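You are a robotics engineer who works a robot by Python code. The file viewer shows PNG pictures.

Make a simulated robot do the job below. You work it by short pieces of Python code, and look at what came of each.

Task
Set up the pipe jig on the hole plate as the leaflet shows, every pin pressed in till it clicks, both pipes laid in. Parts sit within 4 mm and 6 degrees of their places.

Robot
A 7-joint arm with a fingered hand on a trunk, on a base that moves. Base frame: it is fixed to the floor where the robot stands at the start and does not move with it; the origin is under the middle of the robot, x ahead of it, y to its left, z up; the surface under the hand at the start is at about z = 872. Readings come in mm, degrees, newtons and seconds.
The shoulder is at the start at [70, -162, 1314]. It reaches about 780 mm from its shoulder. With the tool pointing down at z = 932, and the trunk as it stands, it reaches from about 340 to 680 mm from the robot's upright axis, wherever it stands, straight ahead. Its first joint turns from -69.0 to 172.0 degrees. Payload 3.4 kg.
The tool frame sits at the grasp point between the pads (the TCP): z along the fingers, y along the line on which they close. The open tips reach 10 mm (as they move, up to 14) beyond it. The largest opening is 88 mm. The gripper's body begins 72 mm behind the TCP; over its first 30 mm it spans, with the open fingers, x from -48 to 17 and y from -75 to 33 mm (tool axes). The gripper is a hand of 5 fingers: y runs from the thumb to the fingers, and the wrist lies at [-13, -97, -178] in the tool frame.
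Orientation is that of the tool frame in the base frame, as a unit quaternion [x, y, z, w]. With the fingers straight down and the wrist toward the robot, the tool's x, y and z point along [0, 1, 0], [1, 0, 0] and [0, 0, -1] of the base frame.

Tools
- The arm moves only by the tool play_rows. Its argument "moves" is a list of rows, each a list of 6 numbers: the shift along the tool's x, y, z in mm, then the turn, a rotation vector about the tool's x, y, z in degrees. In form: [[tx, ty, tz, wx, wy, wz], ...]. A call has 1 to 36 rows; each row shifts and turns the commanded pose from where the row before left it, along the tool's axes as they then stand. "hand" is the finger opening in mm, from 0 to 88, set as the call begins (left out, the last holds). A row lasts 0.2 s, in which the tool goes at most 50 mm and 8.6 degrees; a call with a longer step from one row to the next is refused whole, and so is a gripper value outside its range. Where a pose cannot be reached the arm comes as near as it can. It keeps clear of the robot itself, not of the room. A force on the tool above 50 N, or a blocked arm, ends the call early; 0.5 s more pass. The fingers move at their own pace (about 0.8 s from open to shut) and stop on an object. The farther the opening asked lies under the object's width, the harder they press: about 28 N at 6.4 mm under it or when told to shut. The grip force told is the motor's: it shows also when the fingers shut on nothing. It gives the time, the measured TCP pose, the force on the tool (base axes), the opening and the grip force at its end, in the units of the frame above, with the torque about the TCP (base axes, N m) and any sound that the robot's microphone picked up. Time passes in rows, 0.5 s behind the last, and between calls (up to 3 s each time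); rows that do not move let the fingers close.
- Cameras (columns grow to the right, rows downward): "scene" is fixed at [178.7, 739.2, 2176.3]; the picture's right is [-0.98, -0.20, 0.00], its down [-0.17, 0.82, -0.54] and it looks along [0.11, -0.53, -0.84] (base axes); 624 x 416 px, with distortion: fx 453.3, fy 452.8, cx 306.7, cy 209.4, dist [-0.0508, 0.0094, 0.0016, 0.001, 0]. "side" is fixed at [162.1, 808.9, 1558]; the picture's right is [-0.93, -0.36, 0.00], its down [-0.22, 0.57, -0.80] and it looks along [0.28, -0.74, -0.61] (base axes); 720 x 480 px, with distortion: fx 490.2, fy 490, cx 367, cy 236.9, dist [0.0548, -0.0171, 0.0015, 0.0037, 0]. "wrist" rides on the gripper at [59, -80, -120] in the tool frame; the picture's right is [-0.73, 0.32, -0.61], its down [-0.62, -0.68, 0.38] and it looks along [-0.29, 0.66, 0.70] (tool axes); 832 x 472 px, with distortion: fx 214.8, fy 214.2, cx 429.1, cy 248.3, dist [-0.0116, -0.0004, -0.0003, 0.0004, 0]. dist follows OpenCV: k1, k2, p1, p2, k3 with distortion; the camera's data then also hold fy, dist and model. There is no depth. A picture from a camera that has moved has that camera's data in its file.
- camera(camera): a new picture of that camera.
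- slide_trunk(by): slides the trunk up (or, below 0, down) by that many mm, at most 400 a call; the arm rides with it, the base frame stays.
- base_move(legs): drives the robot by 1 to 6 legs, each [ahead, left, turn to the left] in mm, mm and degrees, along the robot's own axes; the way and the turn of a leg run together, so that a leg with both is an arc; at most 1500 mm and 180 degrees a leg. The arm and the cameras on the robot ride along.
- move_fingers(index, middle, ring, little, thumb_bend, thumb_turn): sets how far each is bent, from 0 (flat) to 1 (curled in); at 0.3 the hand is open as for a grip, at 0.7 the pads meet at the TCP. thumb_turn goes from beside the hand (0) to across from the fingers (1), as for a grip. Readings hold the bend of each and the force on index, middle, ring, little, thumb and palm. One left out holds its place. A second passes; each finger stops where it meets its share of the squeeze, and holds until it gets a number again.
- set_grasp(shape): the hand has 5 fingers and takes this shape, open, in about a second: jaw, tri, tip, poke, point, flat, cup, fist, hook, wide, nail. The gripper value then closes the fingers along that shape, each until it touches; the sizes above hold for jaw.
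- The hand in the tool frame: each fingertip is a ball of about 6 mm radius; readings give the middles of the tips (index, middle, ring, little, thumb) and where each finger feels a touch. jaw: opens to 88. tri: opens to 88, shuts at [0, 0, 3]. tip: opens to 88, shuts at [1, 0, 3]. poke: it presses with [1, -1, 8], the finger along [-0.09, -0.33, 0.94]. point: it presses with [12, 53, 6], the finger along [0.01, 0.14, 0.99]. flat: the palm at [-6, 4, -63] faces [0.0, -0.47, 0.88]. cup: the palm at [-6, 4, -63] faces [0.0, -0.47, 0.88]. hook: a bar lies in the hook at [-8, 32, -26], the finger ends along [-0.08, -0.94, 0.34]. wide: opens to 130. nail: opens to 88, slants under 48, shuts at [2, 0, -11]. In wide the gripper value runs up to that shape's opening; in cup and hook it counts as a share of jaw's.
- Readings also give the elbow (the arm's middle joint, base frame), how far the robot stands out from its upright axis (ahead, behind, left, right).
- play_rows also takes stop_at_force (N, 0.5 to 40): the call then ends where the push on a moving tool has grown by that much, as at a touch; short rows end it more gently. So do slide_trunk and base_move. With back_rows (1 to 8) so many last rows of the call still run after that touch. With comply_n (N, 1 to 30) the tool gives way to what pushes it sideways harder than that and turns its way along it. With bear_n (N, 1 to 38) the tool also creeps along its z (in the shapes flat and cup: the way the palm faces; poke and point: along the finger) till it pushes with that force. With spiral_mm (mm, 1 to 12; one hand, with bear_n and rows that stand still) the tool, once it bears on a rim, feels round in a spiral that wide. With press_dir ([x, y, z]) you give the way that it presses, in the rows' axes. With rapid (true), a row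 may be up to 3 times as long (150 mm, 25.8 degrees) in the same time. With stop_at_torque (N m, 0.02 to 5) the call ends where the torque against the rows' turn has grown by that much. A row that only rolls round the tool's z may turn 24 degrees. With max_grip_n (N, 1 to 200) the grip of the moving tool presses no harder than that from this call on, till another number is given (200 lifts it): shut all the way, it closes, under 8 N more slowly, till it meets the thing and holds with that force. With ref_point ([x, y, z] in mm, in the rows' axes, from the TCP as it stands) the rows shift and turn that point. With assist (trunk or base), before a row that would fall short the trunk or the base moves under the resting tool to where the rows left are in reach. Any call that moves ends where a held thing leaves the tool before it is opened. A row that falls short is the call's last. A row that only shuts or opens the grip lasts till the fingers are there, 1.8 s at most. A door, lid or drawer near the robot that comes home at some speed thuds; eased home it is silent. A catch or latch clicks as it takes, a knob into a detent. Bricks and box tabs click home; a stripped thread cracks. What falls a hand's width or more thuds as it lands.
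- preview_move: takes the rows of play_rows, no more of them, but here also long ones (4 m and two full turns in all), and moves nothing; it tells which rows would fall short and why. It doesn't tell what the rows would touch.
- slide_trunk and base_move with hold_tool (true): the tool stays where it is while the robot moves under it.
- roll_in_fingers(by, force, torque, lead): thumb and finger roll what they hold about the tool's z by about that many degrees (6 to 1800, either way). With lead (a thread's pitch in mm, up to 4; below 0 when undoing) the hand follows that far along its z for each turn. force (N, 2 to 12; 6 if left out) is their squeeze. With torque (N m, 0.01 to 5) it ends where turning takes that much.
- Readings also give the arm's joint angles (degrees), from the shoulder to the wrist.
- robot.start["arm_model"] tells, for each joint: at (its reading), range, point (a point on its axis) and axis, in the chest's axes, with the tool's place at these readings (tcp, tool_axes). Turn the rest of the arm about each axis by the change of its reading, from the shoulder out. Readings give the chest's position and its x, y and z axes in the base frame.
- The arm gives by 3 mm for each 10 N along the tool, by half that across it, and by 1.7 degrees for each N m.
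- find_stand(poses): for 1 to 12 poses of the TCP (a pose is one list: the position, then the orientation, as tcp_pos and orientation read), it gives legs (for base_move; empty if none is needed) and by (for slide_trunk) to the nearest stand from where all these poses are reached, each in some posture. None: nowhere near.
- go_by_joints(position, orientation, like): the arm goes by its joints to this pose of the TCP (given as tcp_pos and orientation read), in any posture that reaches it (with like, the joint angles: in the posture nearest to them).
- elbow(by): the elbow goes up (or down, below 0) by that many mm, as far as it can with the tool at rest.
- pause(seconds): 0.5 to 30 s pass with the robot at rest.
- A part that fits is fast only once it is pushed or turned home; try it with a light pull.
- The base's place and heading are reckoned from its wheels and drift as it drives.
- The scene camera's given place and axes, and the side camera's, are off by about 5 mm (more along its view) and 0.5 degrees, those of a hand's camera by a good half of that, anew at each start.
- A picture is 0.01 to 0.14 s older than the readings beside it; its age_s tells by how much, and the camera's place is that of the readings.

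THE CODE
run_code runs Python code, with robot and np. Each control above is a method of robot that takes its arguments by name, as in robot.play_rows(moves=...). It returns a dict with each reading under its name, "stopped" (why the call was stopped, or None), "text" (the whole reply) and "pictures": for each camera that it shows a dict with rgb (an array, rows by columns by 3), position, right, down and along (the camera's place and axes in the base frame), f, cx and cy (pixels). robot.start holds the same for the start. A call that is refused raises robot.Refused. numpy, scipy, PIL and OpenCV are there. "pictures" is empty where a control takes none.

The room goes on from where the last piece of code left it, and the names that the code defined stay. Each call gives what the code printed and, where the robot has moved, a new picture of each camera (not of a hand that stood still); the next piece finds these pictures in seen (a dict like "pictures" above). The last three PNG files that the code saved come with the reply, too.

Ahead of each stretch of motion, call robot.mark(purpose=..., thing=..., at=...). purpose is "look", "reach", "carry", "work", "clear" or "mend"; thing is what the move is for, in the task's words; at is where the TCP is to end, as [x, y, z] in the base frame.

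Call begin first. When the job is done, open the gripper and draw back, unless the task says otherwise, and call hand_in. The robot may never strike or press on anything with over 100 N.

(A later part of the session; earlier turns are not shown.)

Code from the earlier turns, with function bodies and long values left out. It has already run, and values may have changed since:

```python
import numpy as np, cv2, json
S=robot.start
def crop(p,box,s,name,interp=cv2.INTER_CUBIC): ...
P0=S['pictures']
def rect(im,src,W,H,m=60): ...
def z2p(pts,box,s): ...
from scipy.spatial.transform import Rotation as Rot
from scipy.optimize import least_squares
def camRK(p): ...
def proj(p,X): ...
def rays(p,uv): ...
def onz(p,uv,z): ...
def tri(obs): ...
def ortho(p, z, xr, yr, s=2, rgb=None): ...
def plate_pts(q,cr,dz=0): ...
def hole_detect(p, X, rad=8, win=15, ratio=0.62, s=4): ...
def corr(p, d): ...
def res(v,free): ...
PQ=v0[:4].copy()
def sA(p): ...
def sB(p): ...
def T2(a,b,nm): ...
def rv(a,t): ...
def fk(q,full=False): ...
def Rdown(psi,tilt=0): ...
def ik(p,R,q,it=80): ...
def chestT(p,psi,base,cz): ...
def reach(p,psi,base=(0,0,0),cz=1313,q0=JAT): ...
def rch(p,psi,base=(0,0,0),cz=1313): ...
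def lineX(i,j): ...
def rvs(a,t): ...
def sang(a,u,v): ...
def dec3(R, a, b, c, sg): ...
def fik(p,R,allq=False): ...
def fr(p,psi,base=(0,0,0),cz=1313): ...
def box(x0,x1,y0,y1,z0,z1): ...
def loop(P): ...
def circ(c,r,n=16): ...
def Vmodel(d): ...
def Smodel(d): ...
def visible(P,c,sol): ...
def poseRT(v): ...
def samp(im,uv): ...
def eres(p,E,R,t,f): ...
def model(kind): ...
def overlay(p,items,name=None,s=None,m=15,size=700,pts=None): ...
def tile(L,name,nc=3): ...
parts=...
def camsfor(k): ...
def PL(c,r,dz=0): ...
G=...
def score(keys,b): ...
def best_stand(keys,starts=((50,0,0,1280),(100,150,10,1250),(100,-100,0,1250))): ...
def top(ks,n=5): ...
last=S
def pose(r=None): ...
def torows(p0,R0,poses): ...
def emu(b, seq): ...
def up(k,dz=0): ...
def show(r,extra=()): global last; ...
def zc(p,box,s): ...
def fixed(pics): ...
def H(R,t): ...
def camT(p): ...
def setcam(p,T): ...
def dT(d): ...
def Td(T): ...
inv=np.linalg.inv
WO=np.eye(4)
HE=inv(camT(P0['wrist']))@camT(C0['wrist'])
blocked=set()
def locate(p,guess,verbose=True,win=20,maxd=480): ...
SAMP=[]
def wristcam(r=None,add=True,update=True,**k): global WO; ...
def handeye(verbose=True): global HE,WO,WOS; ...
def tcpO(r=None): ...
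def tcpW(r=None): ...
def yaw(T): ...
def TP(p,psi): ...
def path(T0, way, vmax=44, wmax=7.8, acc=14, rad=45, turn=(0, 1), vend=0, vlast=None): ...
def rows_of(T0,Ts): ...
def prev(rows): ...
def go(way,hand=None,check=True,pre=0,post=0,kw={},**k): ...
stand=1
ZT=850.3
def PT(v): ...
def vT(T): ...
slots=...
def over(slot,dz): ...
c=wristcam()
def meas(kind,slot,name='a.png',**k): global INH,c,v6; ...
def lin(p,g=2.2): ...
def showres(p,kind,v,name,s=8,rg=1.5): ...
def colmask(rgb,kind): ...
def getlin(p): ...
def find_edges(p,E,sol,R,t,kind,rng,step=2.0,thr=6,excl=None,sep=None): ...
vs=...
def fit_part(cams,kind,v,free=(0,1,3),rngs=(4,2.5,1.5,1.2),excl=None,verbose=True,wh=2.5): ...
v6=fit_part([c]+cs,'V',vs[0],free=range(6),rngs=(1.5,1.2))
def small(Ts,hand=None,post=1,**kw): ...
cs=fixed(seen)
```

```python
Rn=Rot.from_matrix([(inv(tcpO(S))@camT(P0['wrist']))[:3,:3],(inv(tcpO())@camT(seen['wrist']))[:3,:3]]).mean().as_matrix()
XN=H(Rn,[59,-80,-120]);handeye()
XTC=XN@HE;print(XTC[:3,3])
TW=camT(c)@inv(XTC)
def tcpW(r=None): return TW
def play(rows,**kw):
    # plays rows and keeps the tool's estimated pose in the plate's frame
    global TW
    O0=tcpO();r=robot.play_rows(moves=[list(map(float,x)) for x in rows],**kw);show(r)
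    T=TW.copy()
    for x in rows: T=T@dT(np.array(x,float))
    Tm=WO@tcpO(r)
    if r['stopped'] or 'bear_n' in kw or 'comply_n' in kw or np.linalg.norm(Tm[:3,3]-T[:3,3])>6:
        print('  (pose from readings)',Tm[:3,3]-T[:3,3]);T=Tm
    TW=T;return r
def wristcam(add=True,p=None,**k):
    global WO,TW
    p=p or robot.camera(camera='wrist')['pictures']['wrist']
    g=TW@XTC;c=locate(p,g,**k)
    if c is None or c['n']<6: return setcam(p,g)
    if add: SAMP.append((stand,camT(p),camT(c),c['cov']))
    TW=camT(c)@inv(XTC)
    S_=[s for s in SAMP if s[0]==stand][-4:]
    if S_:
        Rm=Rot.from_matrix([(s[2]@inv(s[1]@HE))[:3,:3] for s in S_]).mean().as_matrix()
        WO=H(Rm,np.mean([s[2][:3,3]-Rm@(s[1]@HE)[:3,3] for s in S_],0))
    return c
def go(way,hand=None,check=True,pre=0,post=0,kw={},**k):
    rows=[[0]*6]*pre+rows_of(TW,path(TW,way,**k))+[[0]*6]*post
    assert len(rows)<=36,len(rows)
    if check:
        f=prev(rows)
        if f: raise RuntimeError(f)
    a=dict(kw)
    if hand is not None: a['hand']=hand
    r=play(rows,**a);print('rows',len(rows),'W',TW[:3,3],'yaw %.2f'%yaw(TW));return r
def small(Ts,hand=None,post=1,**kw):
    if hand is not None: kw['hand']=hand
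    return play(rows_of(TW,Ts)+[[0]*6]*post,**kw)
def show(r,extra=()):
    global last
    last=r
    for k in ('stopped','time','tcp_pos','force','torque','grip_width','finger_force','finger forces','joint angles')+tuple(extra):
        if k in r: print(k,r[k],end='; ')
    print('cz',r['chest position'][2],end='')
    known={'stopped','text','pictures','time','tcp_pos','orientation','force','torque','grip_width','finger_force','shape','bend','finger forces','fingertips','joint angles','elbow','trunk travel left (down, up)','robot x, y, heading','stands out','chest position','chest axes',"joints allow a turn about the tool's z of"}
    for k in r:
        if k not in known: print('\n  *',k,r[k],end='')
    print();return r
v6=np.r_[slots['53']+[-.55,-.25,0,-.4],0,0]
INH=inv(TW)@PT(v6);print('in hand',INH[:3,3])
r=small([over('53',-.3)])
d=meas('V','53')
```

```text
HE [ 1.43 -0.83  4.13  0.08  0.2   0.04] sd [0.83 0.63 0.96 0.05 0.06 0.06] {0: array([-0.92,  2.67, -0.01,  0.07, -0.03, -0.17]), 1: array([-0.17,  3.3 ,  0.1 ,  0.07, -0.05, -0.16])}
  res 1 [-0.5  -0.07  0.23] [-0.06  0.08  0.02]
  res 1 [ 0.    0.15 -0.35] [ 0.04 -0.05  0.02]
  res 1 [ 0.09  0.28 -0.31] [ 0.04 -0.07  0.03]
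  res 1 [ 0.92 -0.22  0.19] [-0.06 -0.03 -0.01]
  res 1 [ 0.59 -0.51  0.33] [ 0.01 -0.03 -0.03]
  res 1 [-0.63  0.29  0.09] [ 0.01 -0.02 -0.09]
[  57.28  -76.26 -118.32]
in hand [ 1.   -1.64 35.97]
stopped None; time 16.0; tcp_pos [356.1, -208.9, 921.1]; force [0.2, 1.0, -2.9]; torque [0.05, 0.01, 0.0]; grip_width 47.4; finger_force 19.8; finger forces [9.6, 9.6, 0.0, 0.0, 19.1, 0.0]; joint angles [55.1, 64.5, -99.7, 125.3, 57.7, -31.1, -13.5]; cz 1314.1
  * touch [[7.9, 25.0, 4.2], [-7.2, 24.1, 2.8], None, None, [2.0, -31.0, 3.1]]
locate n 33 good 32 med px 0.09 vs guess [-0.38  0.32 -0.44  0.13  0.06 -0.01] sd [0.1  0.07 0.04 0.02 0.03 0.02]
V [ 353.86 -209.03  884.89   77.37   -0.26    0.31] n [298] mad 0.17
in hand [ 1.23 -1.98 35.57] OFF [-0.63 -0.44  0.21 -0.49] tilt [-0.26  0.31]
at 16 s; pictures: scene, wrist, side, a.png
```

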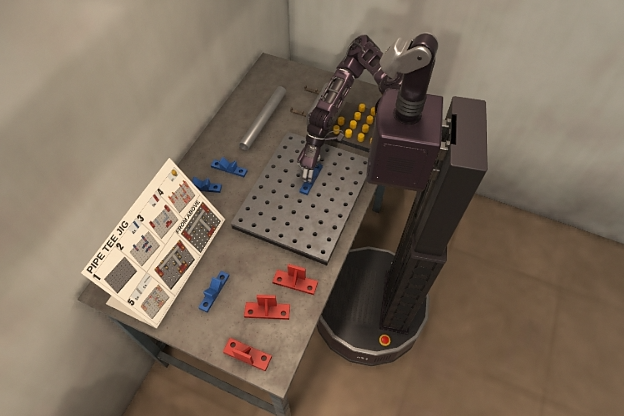

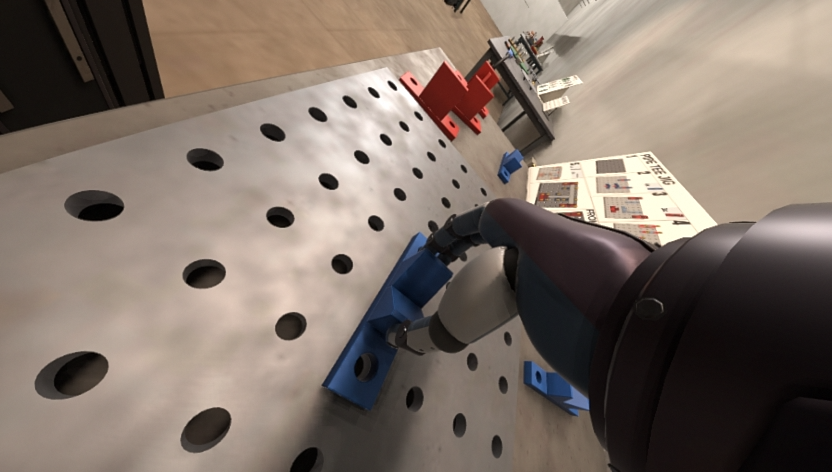

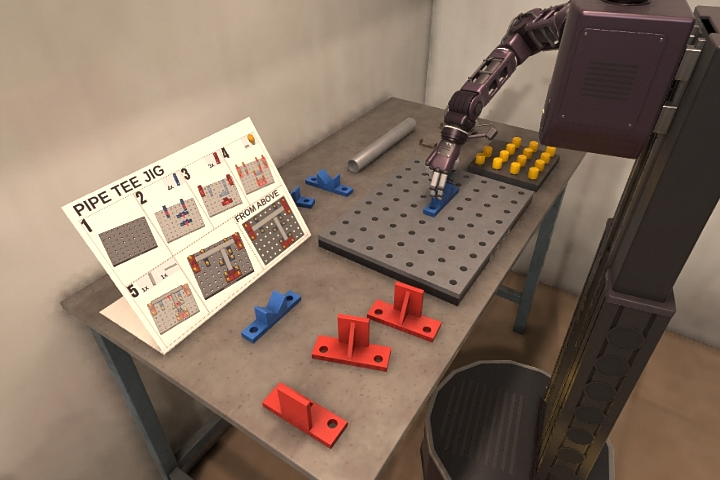

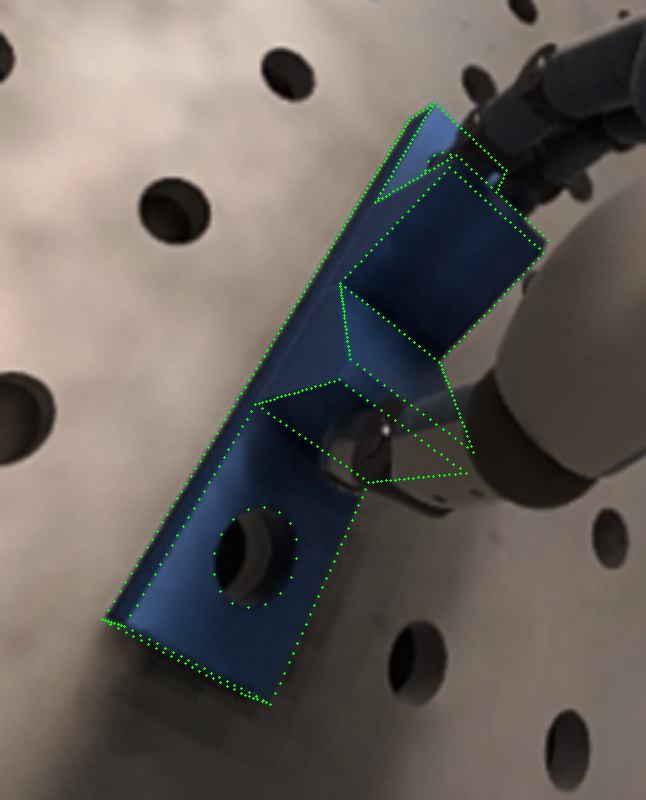

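```python
placed={'53':np.r_[slots['53']+[-.6,-.3,0,-.45]]}
blocked|={(4,3),(5,3),(6,3)}
def at(p,z,psi): return (np.array([p[0],p[1],z]),psi)
def K(k,z): return at(G[k][0],z,G[k][1])
seqs={'a':[K('V3',960),K('V3',887),K('V3',955),K('61',950),K('61',921),K('61',965),K('V2',950),K('V2',887),K('V2',950),K('21',950),K('21',921),K('21',970),K('V1',950),K('V1',887),K('V1',990),at((330,-40),985,78),K('55',965),K('55',921),K('55',970)],
'b':[K('55',970),K('S1',970),K('S1',915),K('S1',975),K('01',975),K('01',950),K('01',995),K('S2',980),K('S2',915),K('S2',1020),at((250,0),1000,150),K('56',975),K('56',950),K('56',1000),at((330,150),1000,100),K('S3',980),K('S3',915),K('S3',1040),K('81',1030),K('81',950)]}
for b in [(120,120,12,1400),(120,120,24,1400),(90,80,24,1400),(100,130,15,1370),(110,150,15,1380),(90,120,20,1370)]:
    print(b)
    for k,s in seqs.items():
        print('  ',[int(fr(p,psi,b[:3],b[3])[0]) for p,psi in s])
        try: print('   ',prev(torows(*pose(),emu(b,s))))
        except robot.Refused as e: print('   refused',e)
```

```text
(120, 120, 12, 1400)
   [52, 31, 53, 27, 30, 26, 34, 13, 34, 17, 23, 13, 46, 38, 44, 10, 20, 17, 20]
    None
   [20, 11, 23, 10, 34, 38, 30, 32, 43, 26, 3, 11, 24, 14, 8, 17, 13, 17, 7, 12]
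    row 20 (row 20: joint 3, 5 at its end (1 is at the shoulder); short by 57.0 mm and 0.0 degrees; another posture of the arm reaches the last pose; with assist the robot looks for a place from which the rows are in reach)
(120, 120, 24, 1400)
   [59, 35, 59, 26, 28, 25, 44, 21, 44, 18, 24, 14, 51, 53, 45, 7, 34, 31, 34]
    None
   [34, 8, 20, 7, 30, 35, 27, 25, 38, 18, 2, 20, 7, 16, 4, 29, 26, 28, 6, 8]
    None
(90, 80, 24, 1400)
   [55, 33, 55, 28, 30, 26, 35, 13, 35, 16, 22, 11, 51, 33, 47, 9, 29, 35, 28]
    None
   [28, 13, 24, 12, 33, 38, 30, 35, 47, 28, 4, 17, 22, 13, 10, 23, 18, 25, 10, 15]
    None
(100, 130, 15, 1370)
   [53, 33, 54, 25, 28, 30, 35, 15, 35, 15, 19, 13, 46, 47, 46, 8, 24, 13, 24]
    None
   [24, 6, 17, 5, 32, 36, 29, 27, 38, 21, 0, 17, 21, 13, 3, 23, 21, 23, 9, 9]
    row 20 (row 20: joint 3, 5 at its end (1 is at the shoulder); short by 42.0 mm and 0.0 degrees; another posture of the arm reaches the last pose; with assist the robot looks for a place from which the rows are in reach)
(110, 150, 15, 1380)
   [52, 28, 51, 26, 28, 24, 33, 13, 33, 18, 24, 15, 46, 51, 46, 11, 19, 4, 19]
    None
   [19, 6, 17, 5, 33, 38, 30, 24, 36, 18, 1, 21, 25, 17, 3, 26, 24, 25, 4, 2]
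    row 20 (row 20: joint 3, 5 at its end (1 is at the shoulder); short by 65.0 mm and 0.0 degrees; another posture of the arm reaches the last pose; with assist the robot looks for a place from which the rows are in reach)
(90, 120, 20, 1370)
   [54, 33, 54, 23, 27, 21, 35, 16, 35, 15, 19, 13, 47, 48, 47, 8, 25, 12, 25]
    None
   [25, 5, 17, 4, 32, 36, 29, 27, 38, 21, 0, 17, 21, 13, 3, 27, 24, 27, 8, 9]
    row 20 (row 20: joint 3, 5 at its end (1 is at the shoulder); short by 42.0 mm and 0.0 degrees; another posture of the arm reaches the last pose; with assist the robot looks for a place from which the rows are in reach)
at 16 s; pictures: scene, wrist, side
```

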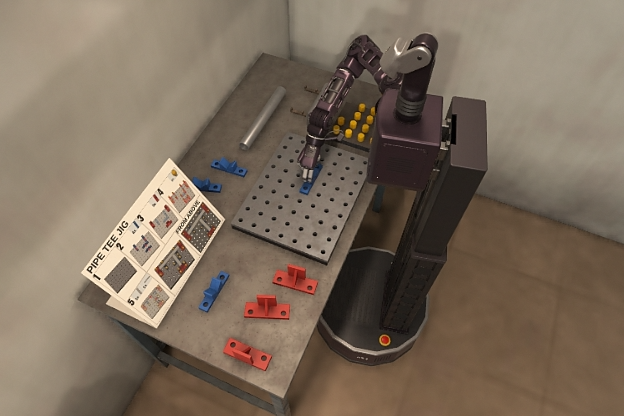

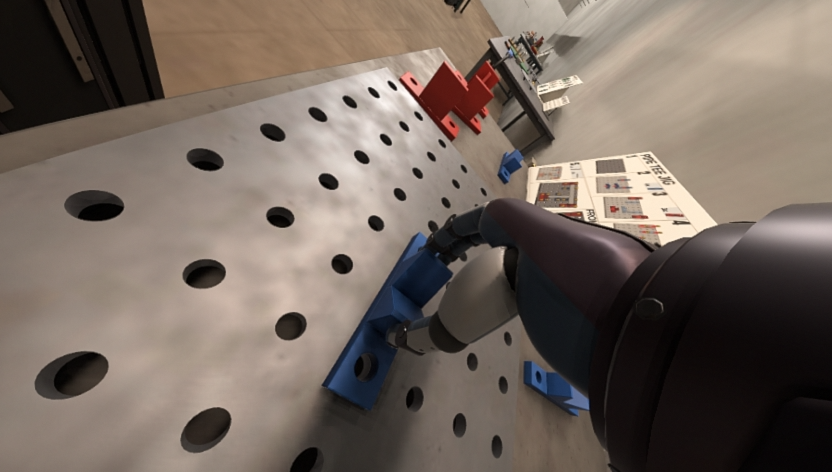

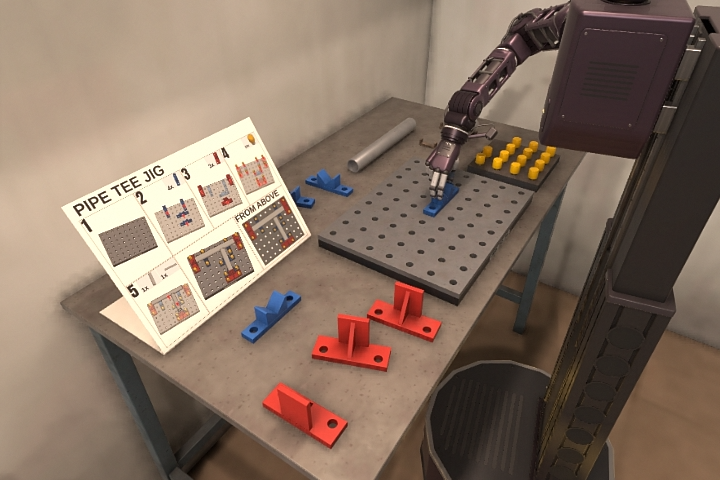

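```python
def ride(r,O0):
    # after a trunk or base move: carry the pose estimate along by the readings
    global TW
    show(r,('robot x, y, heading',));TW=WO@tcpO(r)
def drive(x,y,h):
    global stand
    X,Y,Hd=last['robot x, y, heading'];a=np.radians(Hd);d=rv([0,0,1],a).T@[x-X,y-Y,0]
    th=np.radians(h-Hd)
    r=robot.base_move(legs=[[float(d[0]),float(d[1]),float(h-Hd)]]) if abs(th)<1e-2 else robot.base_move(legs=[[float(v) for v in arcleg(d,th)]+[float(h-Hd)]])
    stand+=1;ride(r,None);return r
def arcleg(d,th):
    # a leg runs along the robot's own axes while it turns: undo the arc
    V=np.array([[np.sin(th),-(1-np.cos(th))],[1-np.cos(th),np.sin(th)]])/th
    return np.linalg.solve(V,d[:2])
robot.mark(purpose='clear',thing='V-block',at=(TW[:3,3]+[0,0,86]).round().tolist())
r=play([[0]*6],hand=74)
ride(robot.slide_trunk(by=86),None)
c=wristcam();placed['53']=fit_part([c],'V',placed['53'],rngs=(2,1.5,1.2));print('OFF',placed['53']-slots['53'])
robot.mark(purpose='reach',thing='V-block',at=[667,-219,887])
r=drive(90,80,24)
c=wristcam()
```

```text
stopped None; time 17.3; tcp_pos [355.0, -208.6, 920.1]; force [0.1, -0.3, -0.1]; torque [-0.01, -0.02, -0.04]; grip_width 75.4; finger_force 0.1; finger forces [0.0, 0.1, 0.0, 0.0, 0.0, 0.0]; joint angles [55.0, 64.3, -99.8, 125.0, 57.7, -31.1, -13.6]; cz 1314.1
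  * mean force [-0.21, 0.05, -0.12]
stopped None; time 19.0; tcp_pos [355.9, -209.0, 1007.2]; force [0.2, -0.3, -0.1]; torque [0.02, -0.03, -0.01]; grip_width 75.4; finger_force 0.0; finger forces [0.1, 0.0, 0.1, 0.1, 0.0, 0.1]; joint angles [55.3, 64.2, -100.3, 124.8, 57.6, -30.8, -13.5]; robot x, y, heading [44.7, -84.4, 0.1]; cz 1399.9
locate n 37 good 37 med px 0.08 vs guess [-0.46  0.31  2.3  -0.07 -0.03  0.  ] sd [0.23 0.16 0.09 0.03 0.05 0.03]
V [ 354.18 -208.68  884.67   77.6 ] n [319] mad 0.16
OFF [-0.32 -0.09  0.   -0.26]
stopped None; time 20.8; tcp_pos [426.2, 89.4, 1006.3]; force [0.1, -0.6, 0.0]; torque [0.05, 0.0, 0.02]; grip_width 75.4; finger_force 0.0; finger forces [0.0, 0.0, 0.0, 0.0, 0.0, 0.0]; joint angles [55.4, 64.4, -100.3, 124.8, 57.8, -30.7, -13.7]; robot x, y, heading [89.2, 81.1, 23.1]; cz 1399.0
locate n 11 good 11 med px 0.12 vs guess [ 1.01 -1.56  3.23  0.47 -0.39 -0.57] sd [0.44 0.43 0.5  0.09 0.14 0.07]
at 21 s; pictures: scene, wrist, side
```

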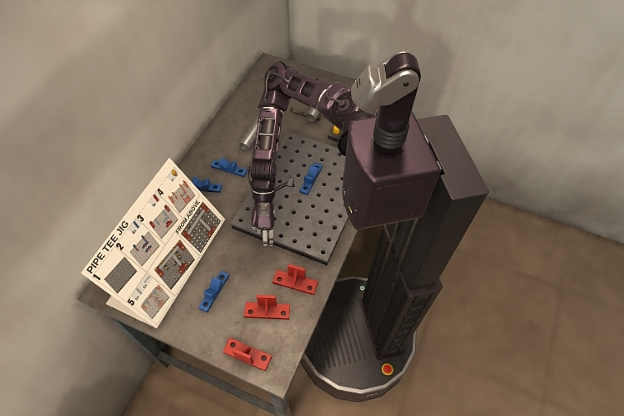

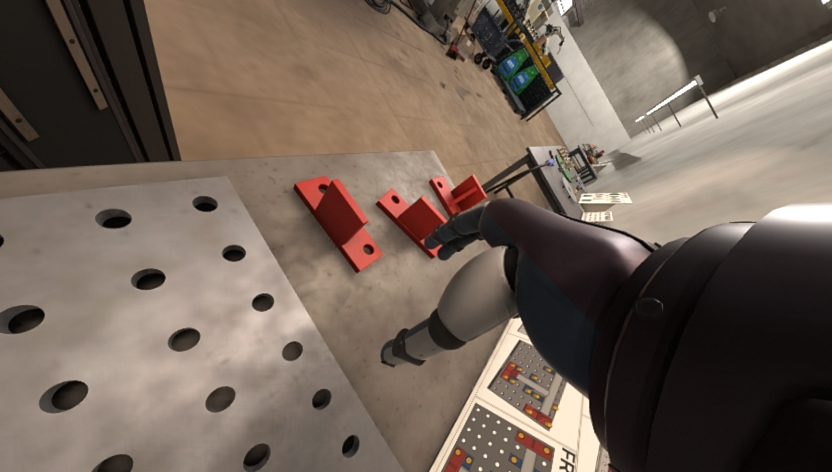

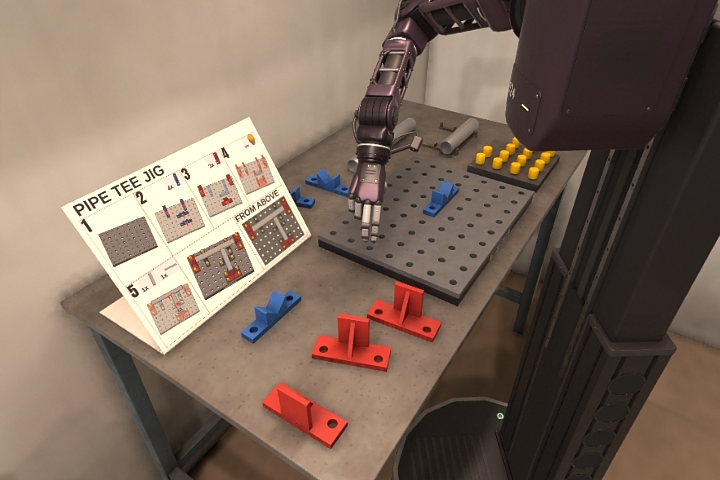

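```python
def hoverV(k,via,psi=None,**kw):
    global c,v6
    v=parts[k];psi=v[3] if psi is None else psi
    robot.mark(purpose='reach',thing='V-block',at=[round(v[0]),round(v[1]),887])
    go(via+[TP([v[0],v[1],922],psi)],hand=74,**kw)
    c=wristcam()
    v6=fit_part([c],'V',np.r_[v[:2],ZT,v[3]],free=(0,1,2,3),rngs=(5,3,2,1.5,1.2));print('vs first',v6-v)
    overlay(c,[(model('V'),v6)],'a.png',size=700,m=40)
v=parts['V3']
hoverV('V3',[[v[0]-10,v[1]+5,985]],turn=(0,.85),rad=60)
```

```text
stopped None; time 25.1; tcp_pos [664.7, -225.8, 924.5]; force [1.0, -0.1, -0.7]; torque [-0.02, 0.01, 0.03]; grip_width 75.4; finger_force 0.1; finger forces [0.1, 0.0, 0.0, 0.0, 0.1, 0.1]; joint angles [30.3, 71.4, -76.0, 73.7, 23.6, -24.0, 87.2]; cz 1398.1
rows 20 W [ 666.93 -219.48  921.98] yaw -8.92
code3:36: RuntimeWarning: overflow encountered in cast
  uv=proj(p,X).reshape(XX.shape+(2,)).astype(np.float32)
locate: only 0 holes
V [ 668.4  -222.16  850.05   -8.83] n [339] mad 0.17
vs first [ 1.46 -2.68 -0.77  0.08]
at 25 s; pictures: scene, wrist, side, a.png
```

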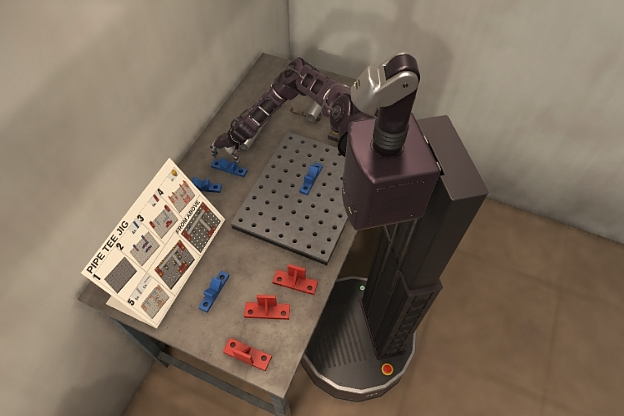

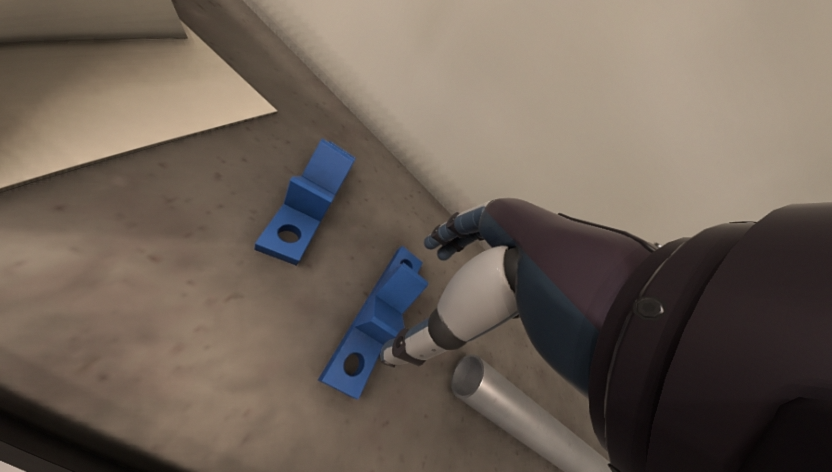

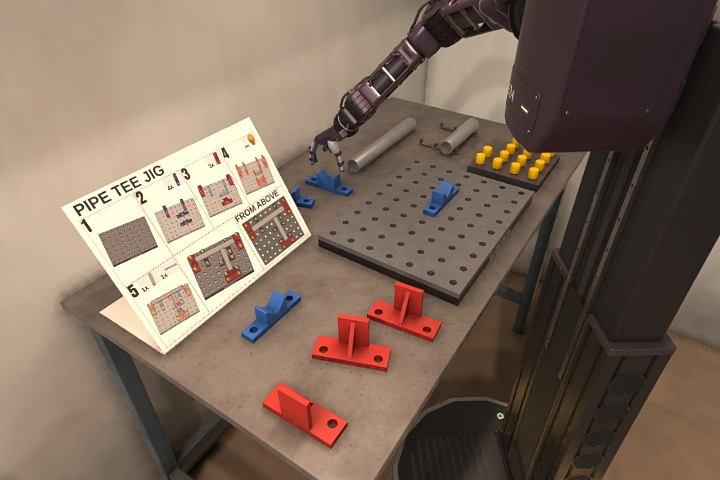

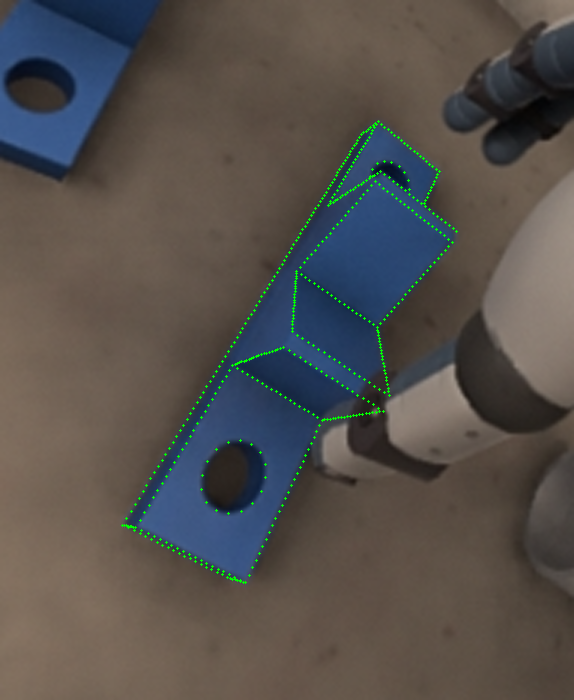

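```python
def gripV(k,psi=None):
    global TW,INH,c,v6
    v=np.r_[parts[k][:2],ZT,parts[k][3]];psi=v[3] if psi is None else psi
    TW=PT(v)@inv(PT(v6))@TW
    Tg=TP([v[0],v[1],ZT+36.5],psi)@H(np.eye(3),[.3,-.5,0])
    go([Tg[:3,3]+[0,0,18],Tg],acc=10,rad=10,turn=(0,.5))
    play([[0]*6]*1,hand=0,max_grip_n=20)
    INH=inv(TW)@PT(v)
def carry(kind,slot,via,thing,dz=5,pre=2,**kw):
    Tg=over(slot,dz);robot.mark(purpose='carry',thing=thing,at=over(slot,0)[:3,3].round().tolist())
    go(via+[Tg],pre=pre,post=1,**kw)
    return meas(kind,slot)
gripV('V3')
print(last['finger forces'])
Tg=over('61',5)
d=carry('V','61',[TW[:3,3]+[0,0,72],Tg[:3,3]+[0,0,35]],'V-block',turn=(.25,.85),rad=30,vmax=40,acc=10)
```

```text
stopped None; time 26.2; tcp_pos [666.3, -228.5, 889.0]; force [0.7, 0.0, -0.1]; torque [-0.02, 0.01, 0.0]; grip_width 75.4; finger_force 0.0; finger forces [0.0, 0.0, 0.0, 0.1, 0.1, 0.0]; joint angles [28.2, 65.2, -75.1, 63.8, 21.5, -19.4, 87.6]; cz 1398.1
rows 4 W [ 666.5  -219.11  886.8 ] yaw -8.91
stopped None; time 27.7; tcp_pos [666.3, -228.7, 889.0]; force [0.4, -0.1, -0.3]; torque [-0.02, 0.01, -0.02]; grip_width 50.6; finger_force 19.7; finger forces [7.1, 6.6, 0.1, 0.0, 14.1, 0.0]; joint angles [28.1, 65.2, -75.0, 63.8, 21.5, -19.5, 87.6]; cz 1398.1
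  * mean force [0.3, 0.15, -0.07]
  * touch [[7.0, 26.2, 3.2], [-6.7, 27.4, 3.1], None, None, [0.3, -28.9, 3.2]]
[7.1, 6.6, 0.1, 0.0, 14.1, 0.0]
stopped None; time 31.4; tcp_pos [440.3, -286.0, 929.5]; force [0.2, -0.6, -6.4]; torque [-0.01, -0.04, 0.0]; grip_width 47.2; finger_force 20.2; finger forces [9.7, 9.2, 0.1, 0.0, 19.0, 0.1]; joint angles [2.8, 89.4, -88.8, 105.5, -36.8, -46.0, 157.6]; cz 1397.5
  * touch [[7.0, 25.9, 4.3], [-5.9, 26.3, 3.5], None, None, [0.2, -29.6, 2.1]]
rows 16 W [ 441.32 -278.1   926.17] yaw -12.14
locate n 15 good 15 med px 0.09 vs guess [ 0.74 -0.54 -1.05  0.19  0.38 -0.31] sd [0.21 0.16 0.13 0.05 0.07 0.02]
V [ 441.51 -279.3   889.91  -11.48   -0.55   -0.84] n [292] mad 0.16
in hand [-0.39 -0.45 38.43] OFF [-0.23 -0.8   5.24  0.66] tilt [-0.55 -0.84]
at 31 s; pictures: scene, wrist, side, a.png
```

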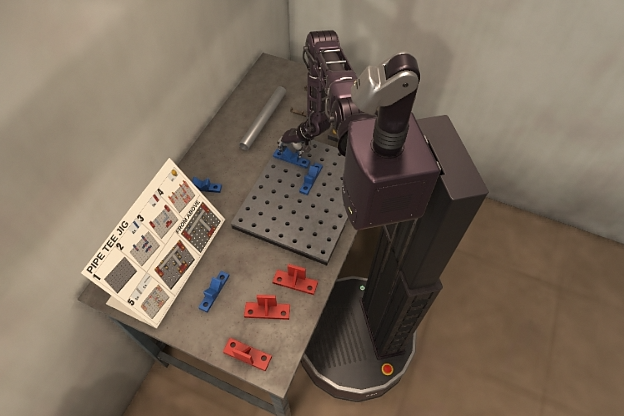

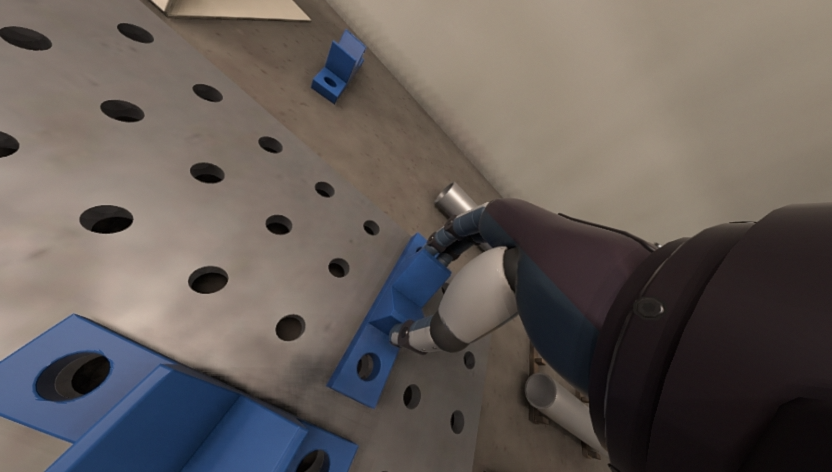

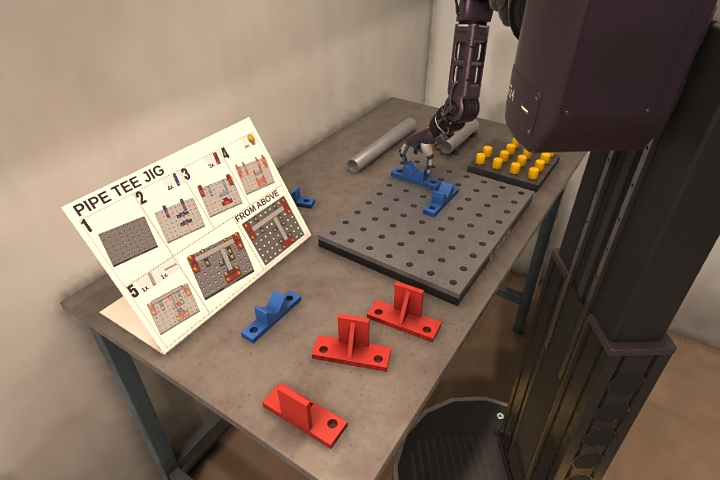

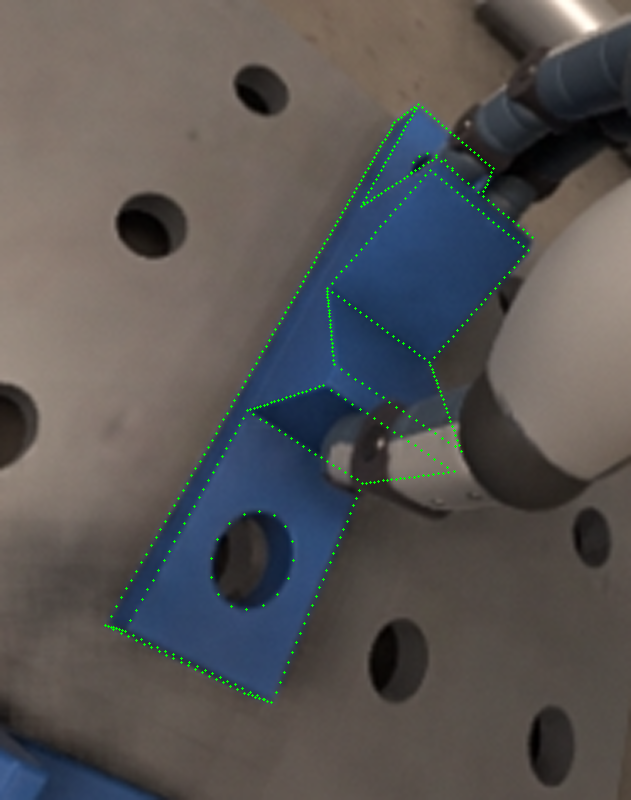

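```python
def setdown(kind,slot,mid=2.0):
    small([over(slot,(mid+v6[2]-PQ[2])/2),over(slot,mid)],post=1)
    d=meas(kind,slot,name=None)
    h=max(d[2],1.)
    small([over(slot,h),over(slot,h*.4),over(slot,-1.0)],post=1)
    return meas(kind,slot)
d=setdown('V','61')
```

```text
stopped None; time 32.0; tcp_pos [440.1, -284.9, 926.7]; force [0.0, -1.1, -7.1]; torque [0.04, 0.0, -0.02]; grip_width 47.2; finger_force 19.9; finger forces [9.8, 9.2, 0.1, 0.0, 18.9, 0.0]; joint angles [3.0, 89.1, -88.5, 104.7, -35.9, -44.3, 157.9]; cz 1397.5
  * touch [[6.9, 26.5, 4.0], [-7.0, 26.9, 3.5], None, None, [0.2, -29.7, 2.1]]
locate n 15 good 15 med px 0.11 vs guess [ 0.14 -0.39  0.19 -0.27 -0.14 -0.02] sd [0.2  0.17 0.13 0.05 0.07 0.03]
V [ 441.24 -278.68  886.43  -12.23   -0.26    0.31] n [294] mad 0.16
in hand [-0.63 -0.46 38.41] OFF [-0.5  -0.18  1.75 -0.09] tilt [-0.26  0.31]
stopped None; time 33.0; tcp_pos [441.6, -284.2, 924.0]; force [-0.1, 0.1, -2.7]; torque [-0.04, -0.09, 0.02]; grip_width 45.3; finger_force 19.7; finger forces [10.3, 9.2, 0.0, 0.0, 19.4, 0.0]; joint angles [2.8, 88.6, -88.6, 104.2, -36.7, -45.0, 158.7]; cz 1397.5
  * touch [[6.8, 27.6, 4.2], [-6.5, 26.4, 3.2], None, None, [1.0, -29.0, 2.9]]
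locate n 15 good 15 med px 0.09 vs guess [-0.42 -0.26 -1.16  0.12  0.2   0.12] sd [0.2  0.16 0.12 0.05 0.07 0.02]
V [ 441.76 -277.87  884.96  -13.17   -0.5     0.03] n [273] mad 0.17
in hand [-0.65 -0.47 38.12] OFF [ 0.02  0.63  0.29 -1.03] tilt [-0.5   0.03]
at 33 s; pictures: scene, wrist, side, a.png
```

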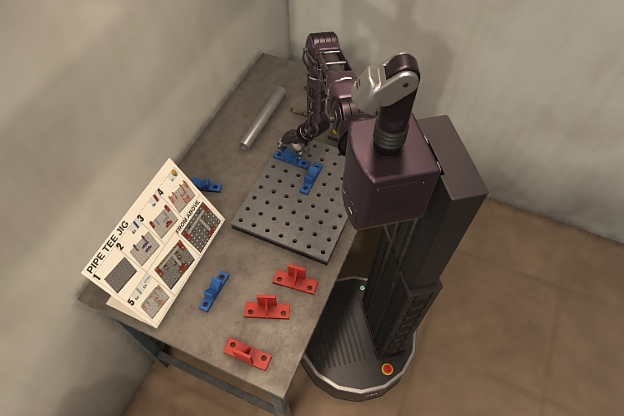

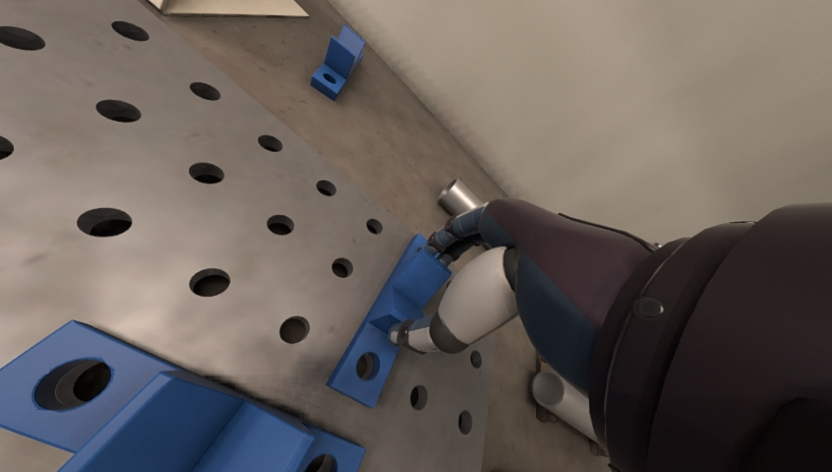

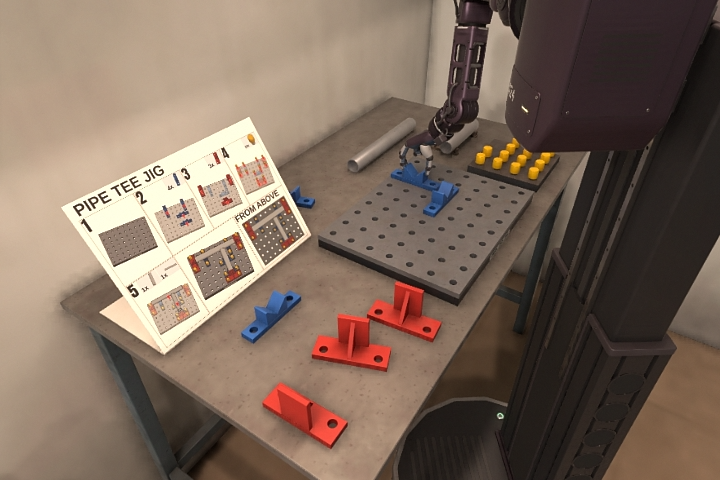

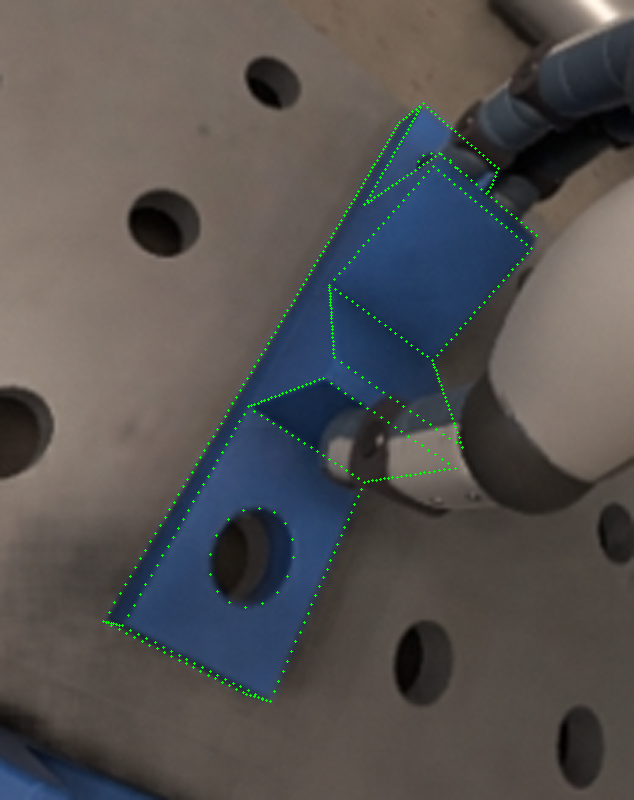

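```python
def flat(cams,kind,slot,v=None):
    v=v6 if v is None else v
    w=fit_part(cams,kind,np.r_[v[:2],PQ[2],v[3]],free=(0,1,3),rngs=(2,1.5,1.2),verbose=False);d=w-slots[slot];d[3]=(d[3]+180)%360-180
    ho=[(PT(w)@[s,0,0,1]-PT(slots[slot])@[s,0,0,1])[:2] for s in(-50,50)]
    print(slot,'flat OFF',d,'holes',ho);return w
cs=fixed(seen)
flat(cs,'V','61');w=flat([c],'V','61');w=flat([c]+cs,'V','61')
INH=inv(TW)@PT(np.r_[w,0,0])
small([over('61',1.8),over('61',1.8)],post=0)
d=meas('V','61')
```

```text
61 flat OFF [ 0.03  1.05  0.   -1.01] holes [array([0.22, 1.91]), array([-0.16,  0.19])]
61 flat OFF [ 0.13  0.63  0.   -1.  ] holes [array([0.32, 1.49]), array([-0.06, -0.22])]
61 flat OFF [ 0.1   0.66  0.   -0.99] holes [array([0.29, 1.5 ]), array([-0.09, -0.19])]
stopped None; time 34.4; tcp_pos [442.5, -284.2, 924.9]; force [-0.4, 0.6, -5.9]; torque [-0.02, -0.04, -0.01]; grip_width 45.0; finger_force 20.5; finger forces [9.7, 9.1, 0.0, 0.1, 18.8, 0.1]; joint angles [2.8, 88.8, -88.5, 104.1, -37.8, -44.5, 158.9]; cz 1397.5
  * touch [[6.9, 27.3, 4.1], [-6.7, 26.1, 2.6], None, None, [1.2, -28.5, 3.2]]
locate n 15 good 15 med px 0.11 vs guess [-0.95 -0.23  1.09  0.05 -0.01  0.05] sd [0.2  0.16 0.12 0.05 0.07 0.02]
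V [ 442.49 -277.62  885.28  -12.18    0.42   -0.15] n [288] mad 0.17
in hand [-0.28 -0.53 38.36] OFF [ 0.75  0.88  0.61 -0.04] tilt [ 0.42 -0.15]
at 34 s; pictures: scene, wrist, side, a.png
```

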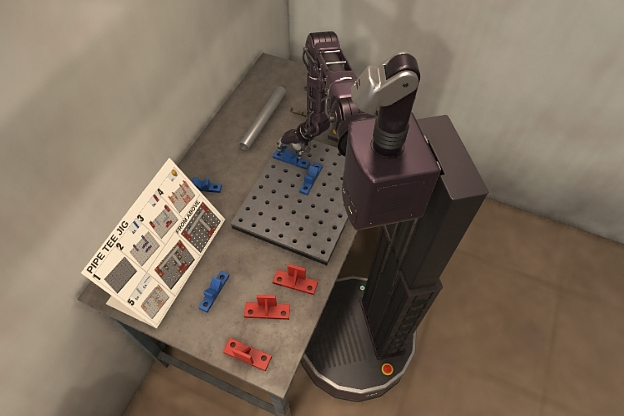

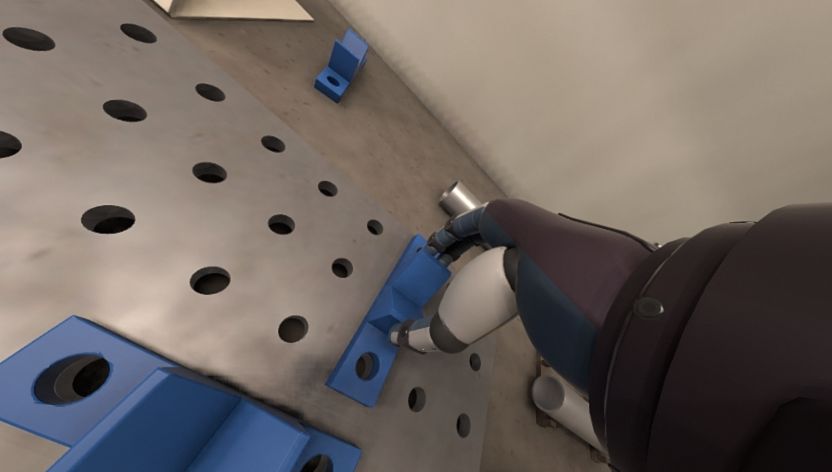

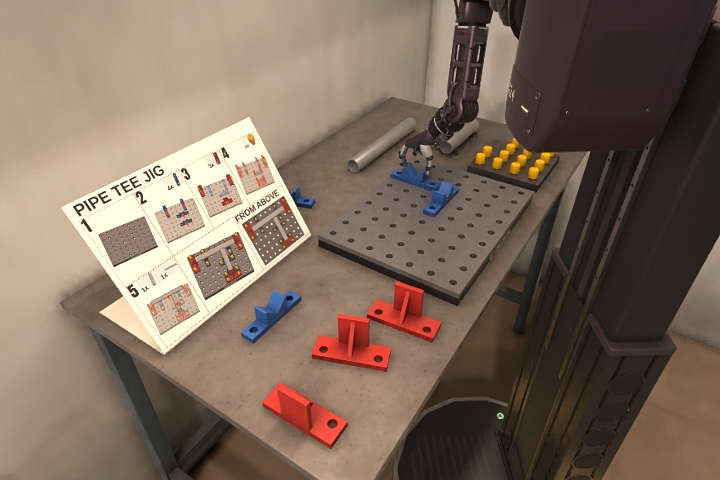

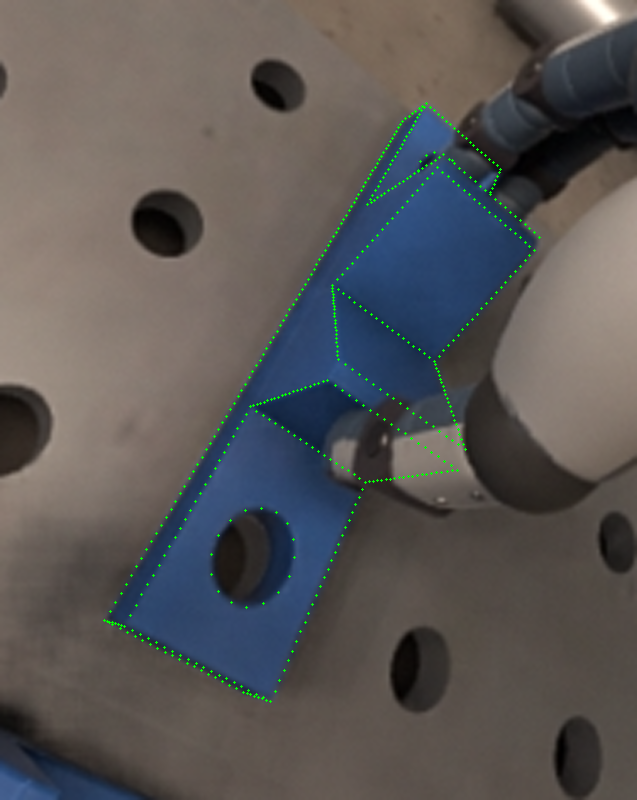

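```python
def shiftW(d): return H(np.eye(3),d)@TW
small([shiftW([-d[0],-d[1],.3]),shiftW([-d[0],-d[1],.3]),shiftW([-d[0],-d[1],-d[2]-.8])],post=1)
d=meas('V','61');w=flat([c],'V','61')
```

```text
stopped None; time 35.6; tcp_pos [440.2, -285.8, 923.9]; force [-0.1, -0.3, -2.8]; torque [-0.05, -0.04, 0.02]; grip_width 44.6; finger_force 20.0; finger forces [9.3, 9.3, 0.1, 0.0, 18.9, 0.1]; joint angles [2.6, 88.6, -88.6, 103.8, -38.2, -44.5, 159.4]; cz 1398.1
  * touch [[7.6, 25.4, 4.3], [-7.2, 26.7, 3.8], None, None, [-0.8, -29.7, 2.3]]
locate n 15 good 15 med px 0.09 vs guess [ 0.23 -0.43 -0.84  0.06  0.05 -0.01] sd [0.2  0.16 0.12 0.05 0.07 0.02]
V [ 441.51 -279.47  885.01  -10.27   -0.42   -0.07] n [290] mad 0.16
in hand [-1.6  -0.61 38.22] OFF [-0.23 -0.97  0.34  1.87] tilt [-0.42 -0.07]
61 flat OFF [-0.17 -0.99  0.    1.89] holes [array([-0.49, -2.61]), array([0.15, 0.62])]
at 36 s; pictures: scene, wrist, side, a.png
```

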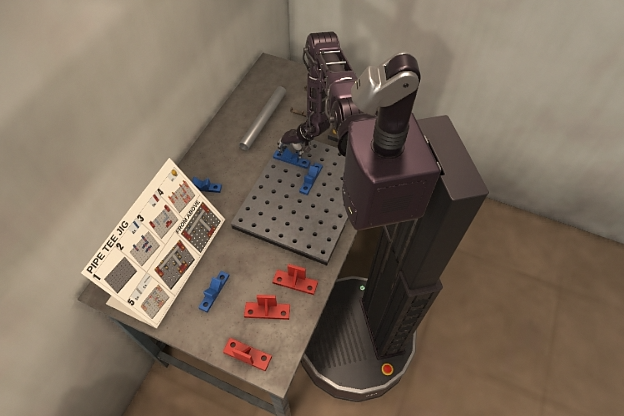

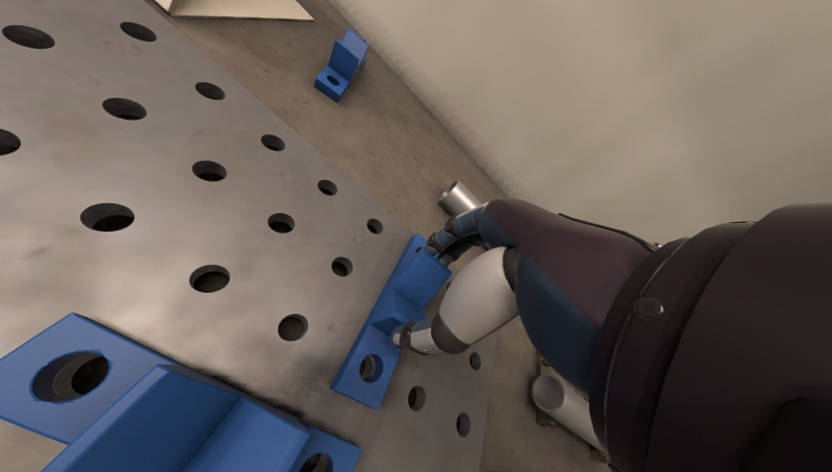

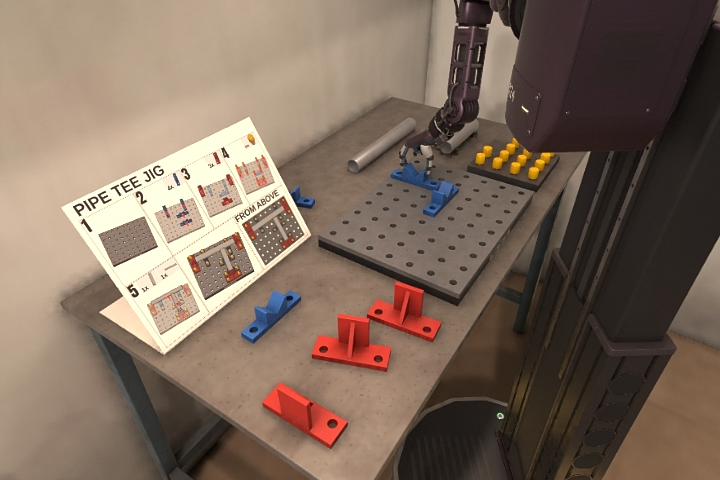

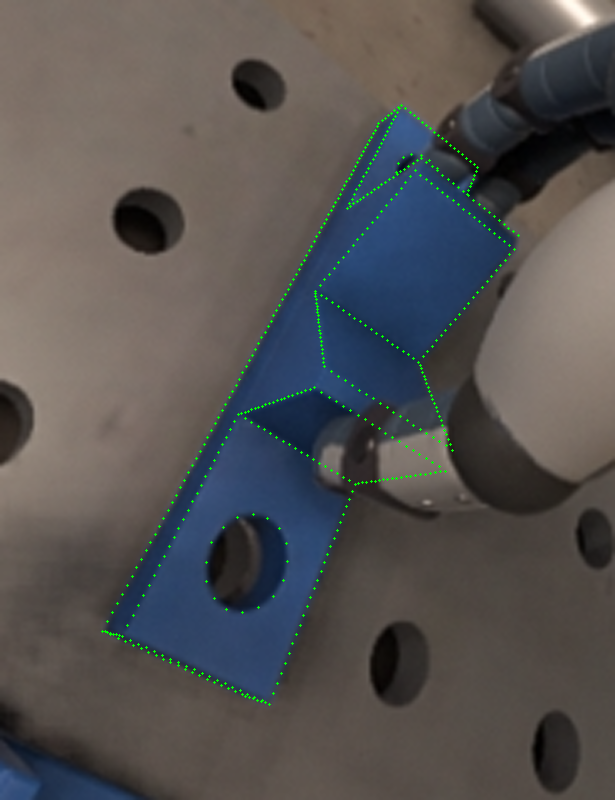

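```python
print(last['fingertips'],last['bend'])
def slide(kind,slot,w,gain=1.0,dz=0):
    d=w-slots[slot];d[3]=(d[3]+180)%360-180
    w2=w-gain*d;w2[2]=w[2]+dz
    D=PT(w2)@inv(PT(w));small([D@TW],post=1)
    meas(kind,slot);return flat([c],kind,slot)
w=slide('V','61',w,1.0)
print(last['fingertips'],last['bend'])
```

```text
[[7.2, 29.9, 4.7], [-7.0, 30.0, 3.2], [-21.3, -3.4, -54.6], [-30.7, -5.5, -60.1], [-1.5, -32.5, 2.6]] [0.48, 0.48, 1.0, 1.0, 0.51, 1.0]
stopped None; time 36.4; tcp_pos [440.1, -285.6, 923.8]; force [-0.3, -0.3, -0.7]; torque [-0.01, -0.06, 0.06]; grip_width 45.0; finger_force 20.0; finger forces [9.4, 9.7, 0.1, 0.1, 18.8, 0.0]; joint angles [2.8, 88.5, -88.4, 104.4, -36.0, -45.3, 158.7]; cz 1398.1
  * touch [[7.3, 26.8, 3.7], [-6.5, 26.9, 3.2], None, None, [-1.0, -29.3, 1.8]]
locate n 15 good 15 med px 0.10 vs guess [ 0.5   0.79  0.2   0.07 -0.01 -0.14] sd [0.2  0.17 0.12 0.05 0.07 0.03]
V [ 441.4  -279.48  884.99  -11.59   -0.52    0.  ] n [292] mad 0.16
in hand [-1.74 -0.57 38.17] OFF [-0.34 -0.98  0.32  0.55] tilt [-0.52  0.  ]
61 flat OFF [-0.25 -0.98  0.    0.57] holes [array([-0.35, -1.47]), array([-0.14, -0.49])]
[[7.2, 29.9, 4.7], [-7.0, 30.0, 3.2], [-21.3, -3.4, -54.6], [-30.7, -5.5, -60.1], [-1.3, -32.8, 1.8]] [0.48, 0.48, 1.0, 1.0, 0.51, 1.0]
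at 36 s; pictures: scene, wrist, side, a.png
```

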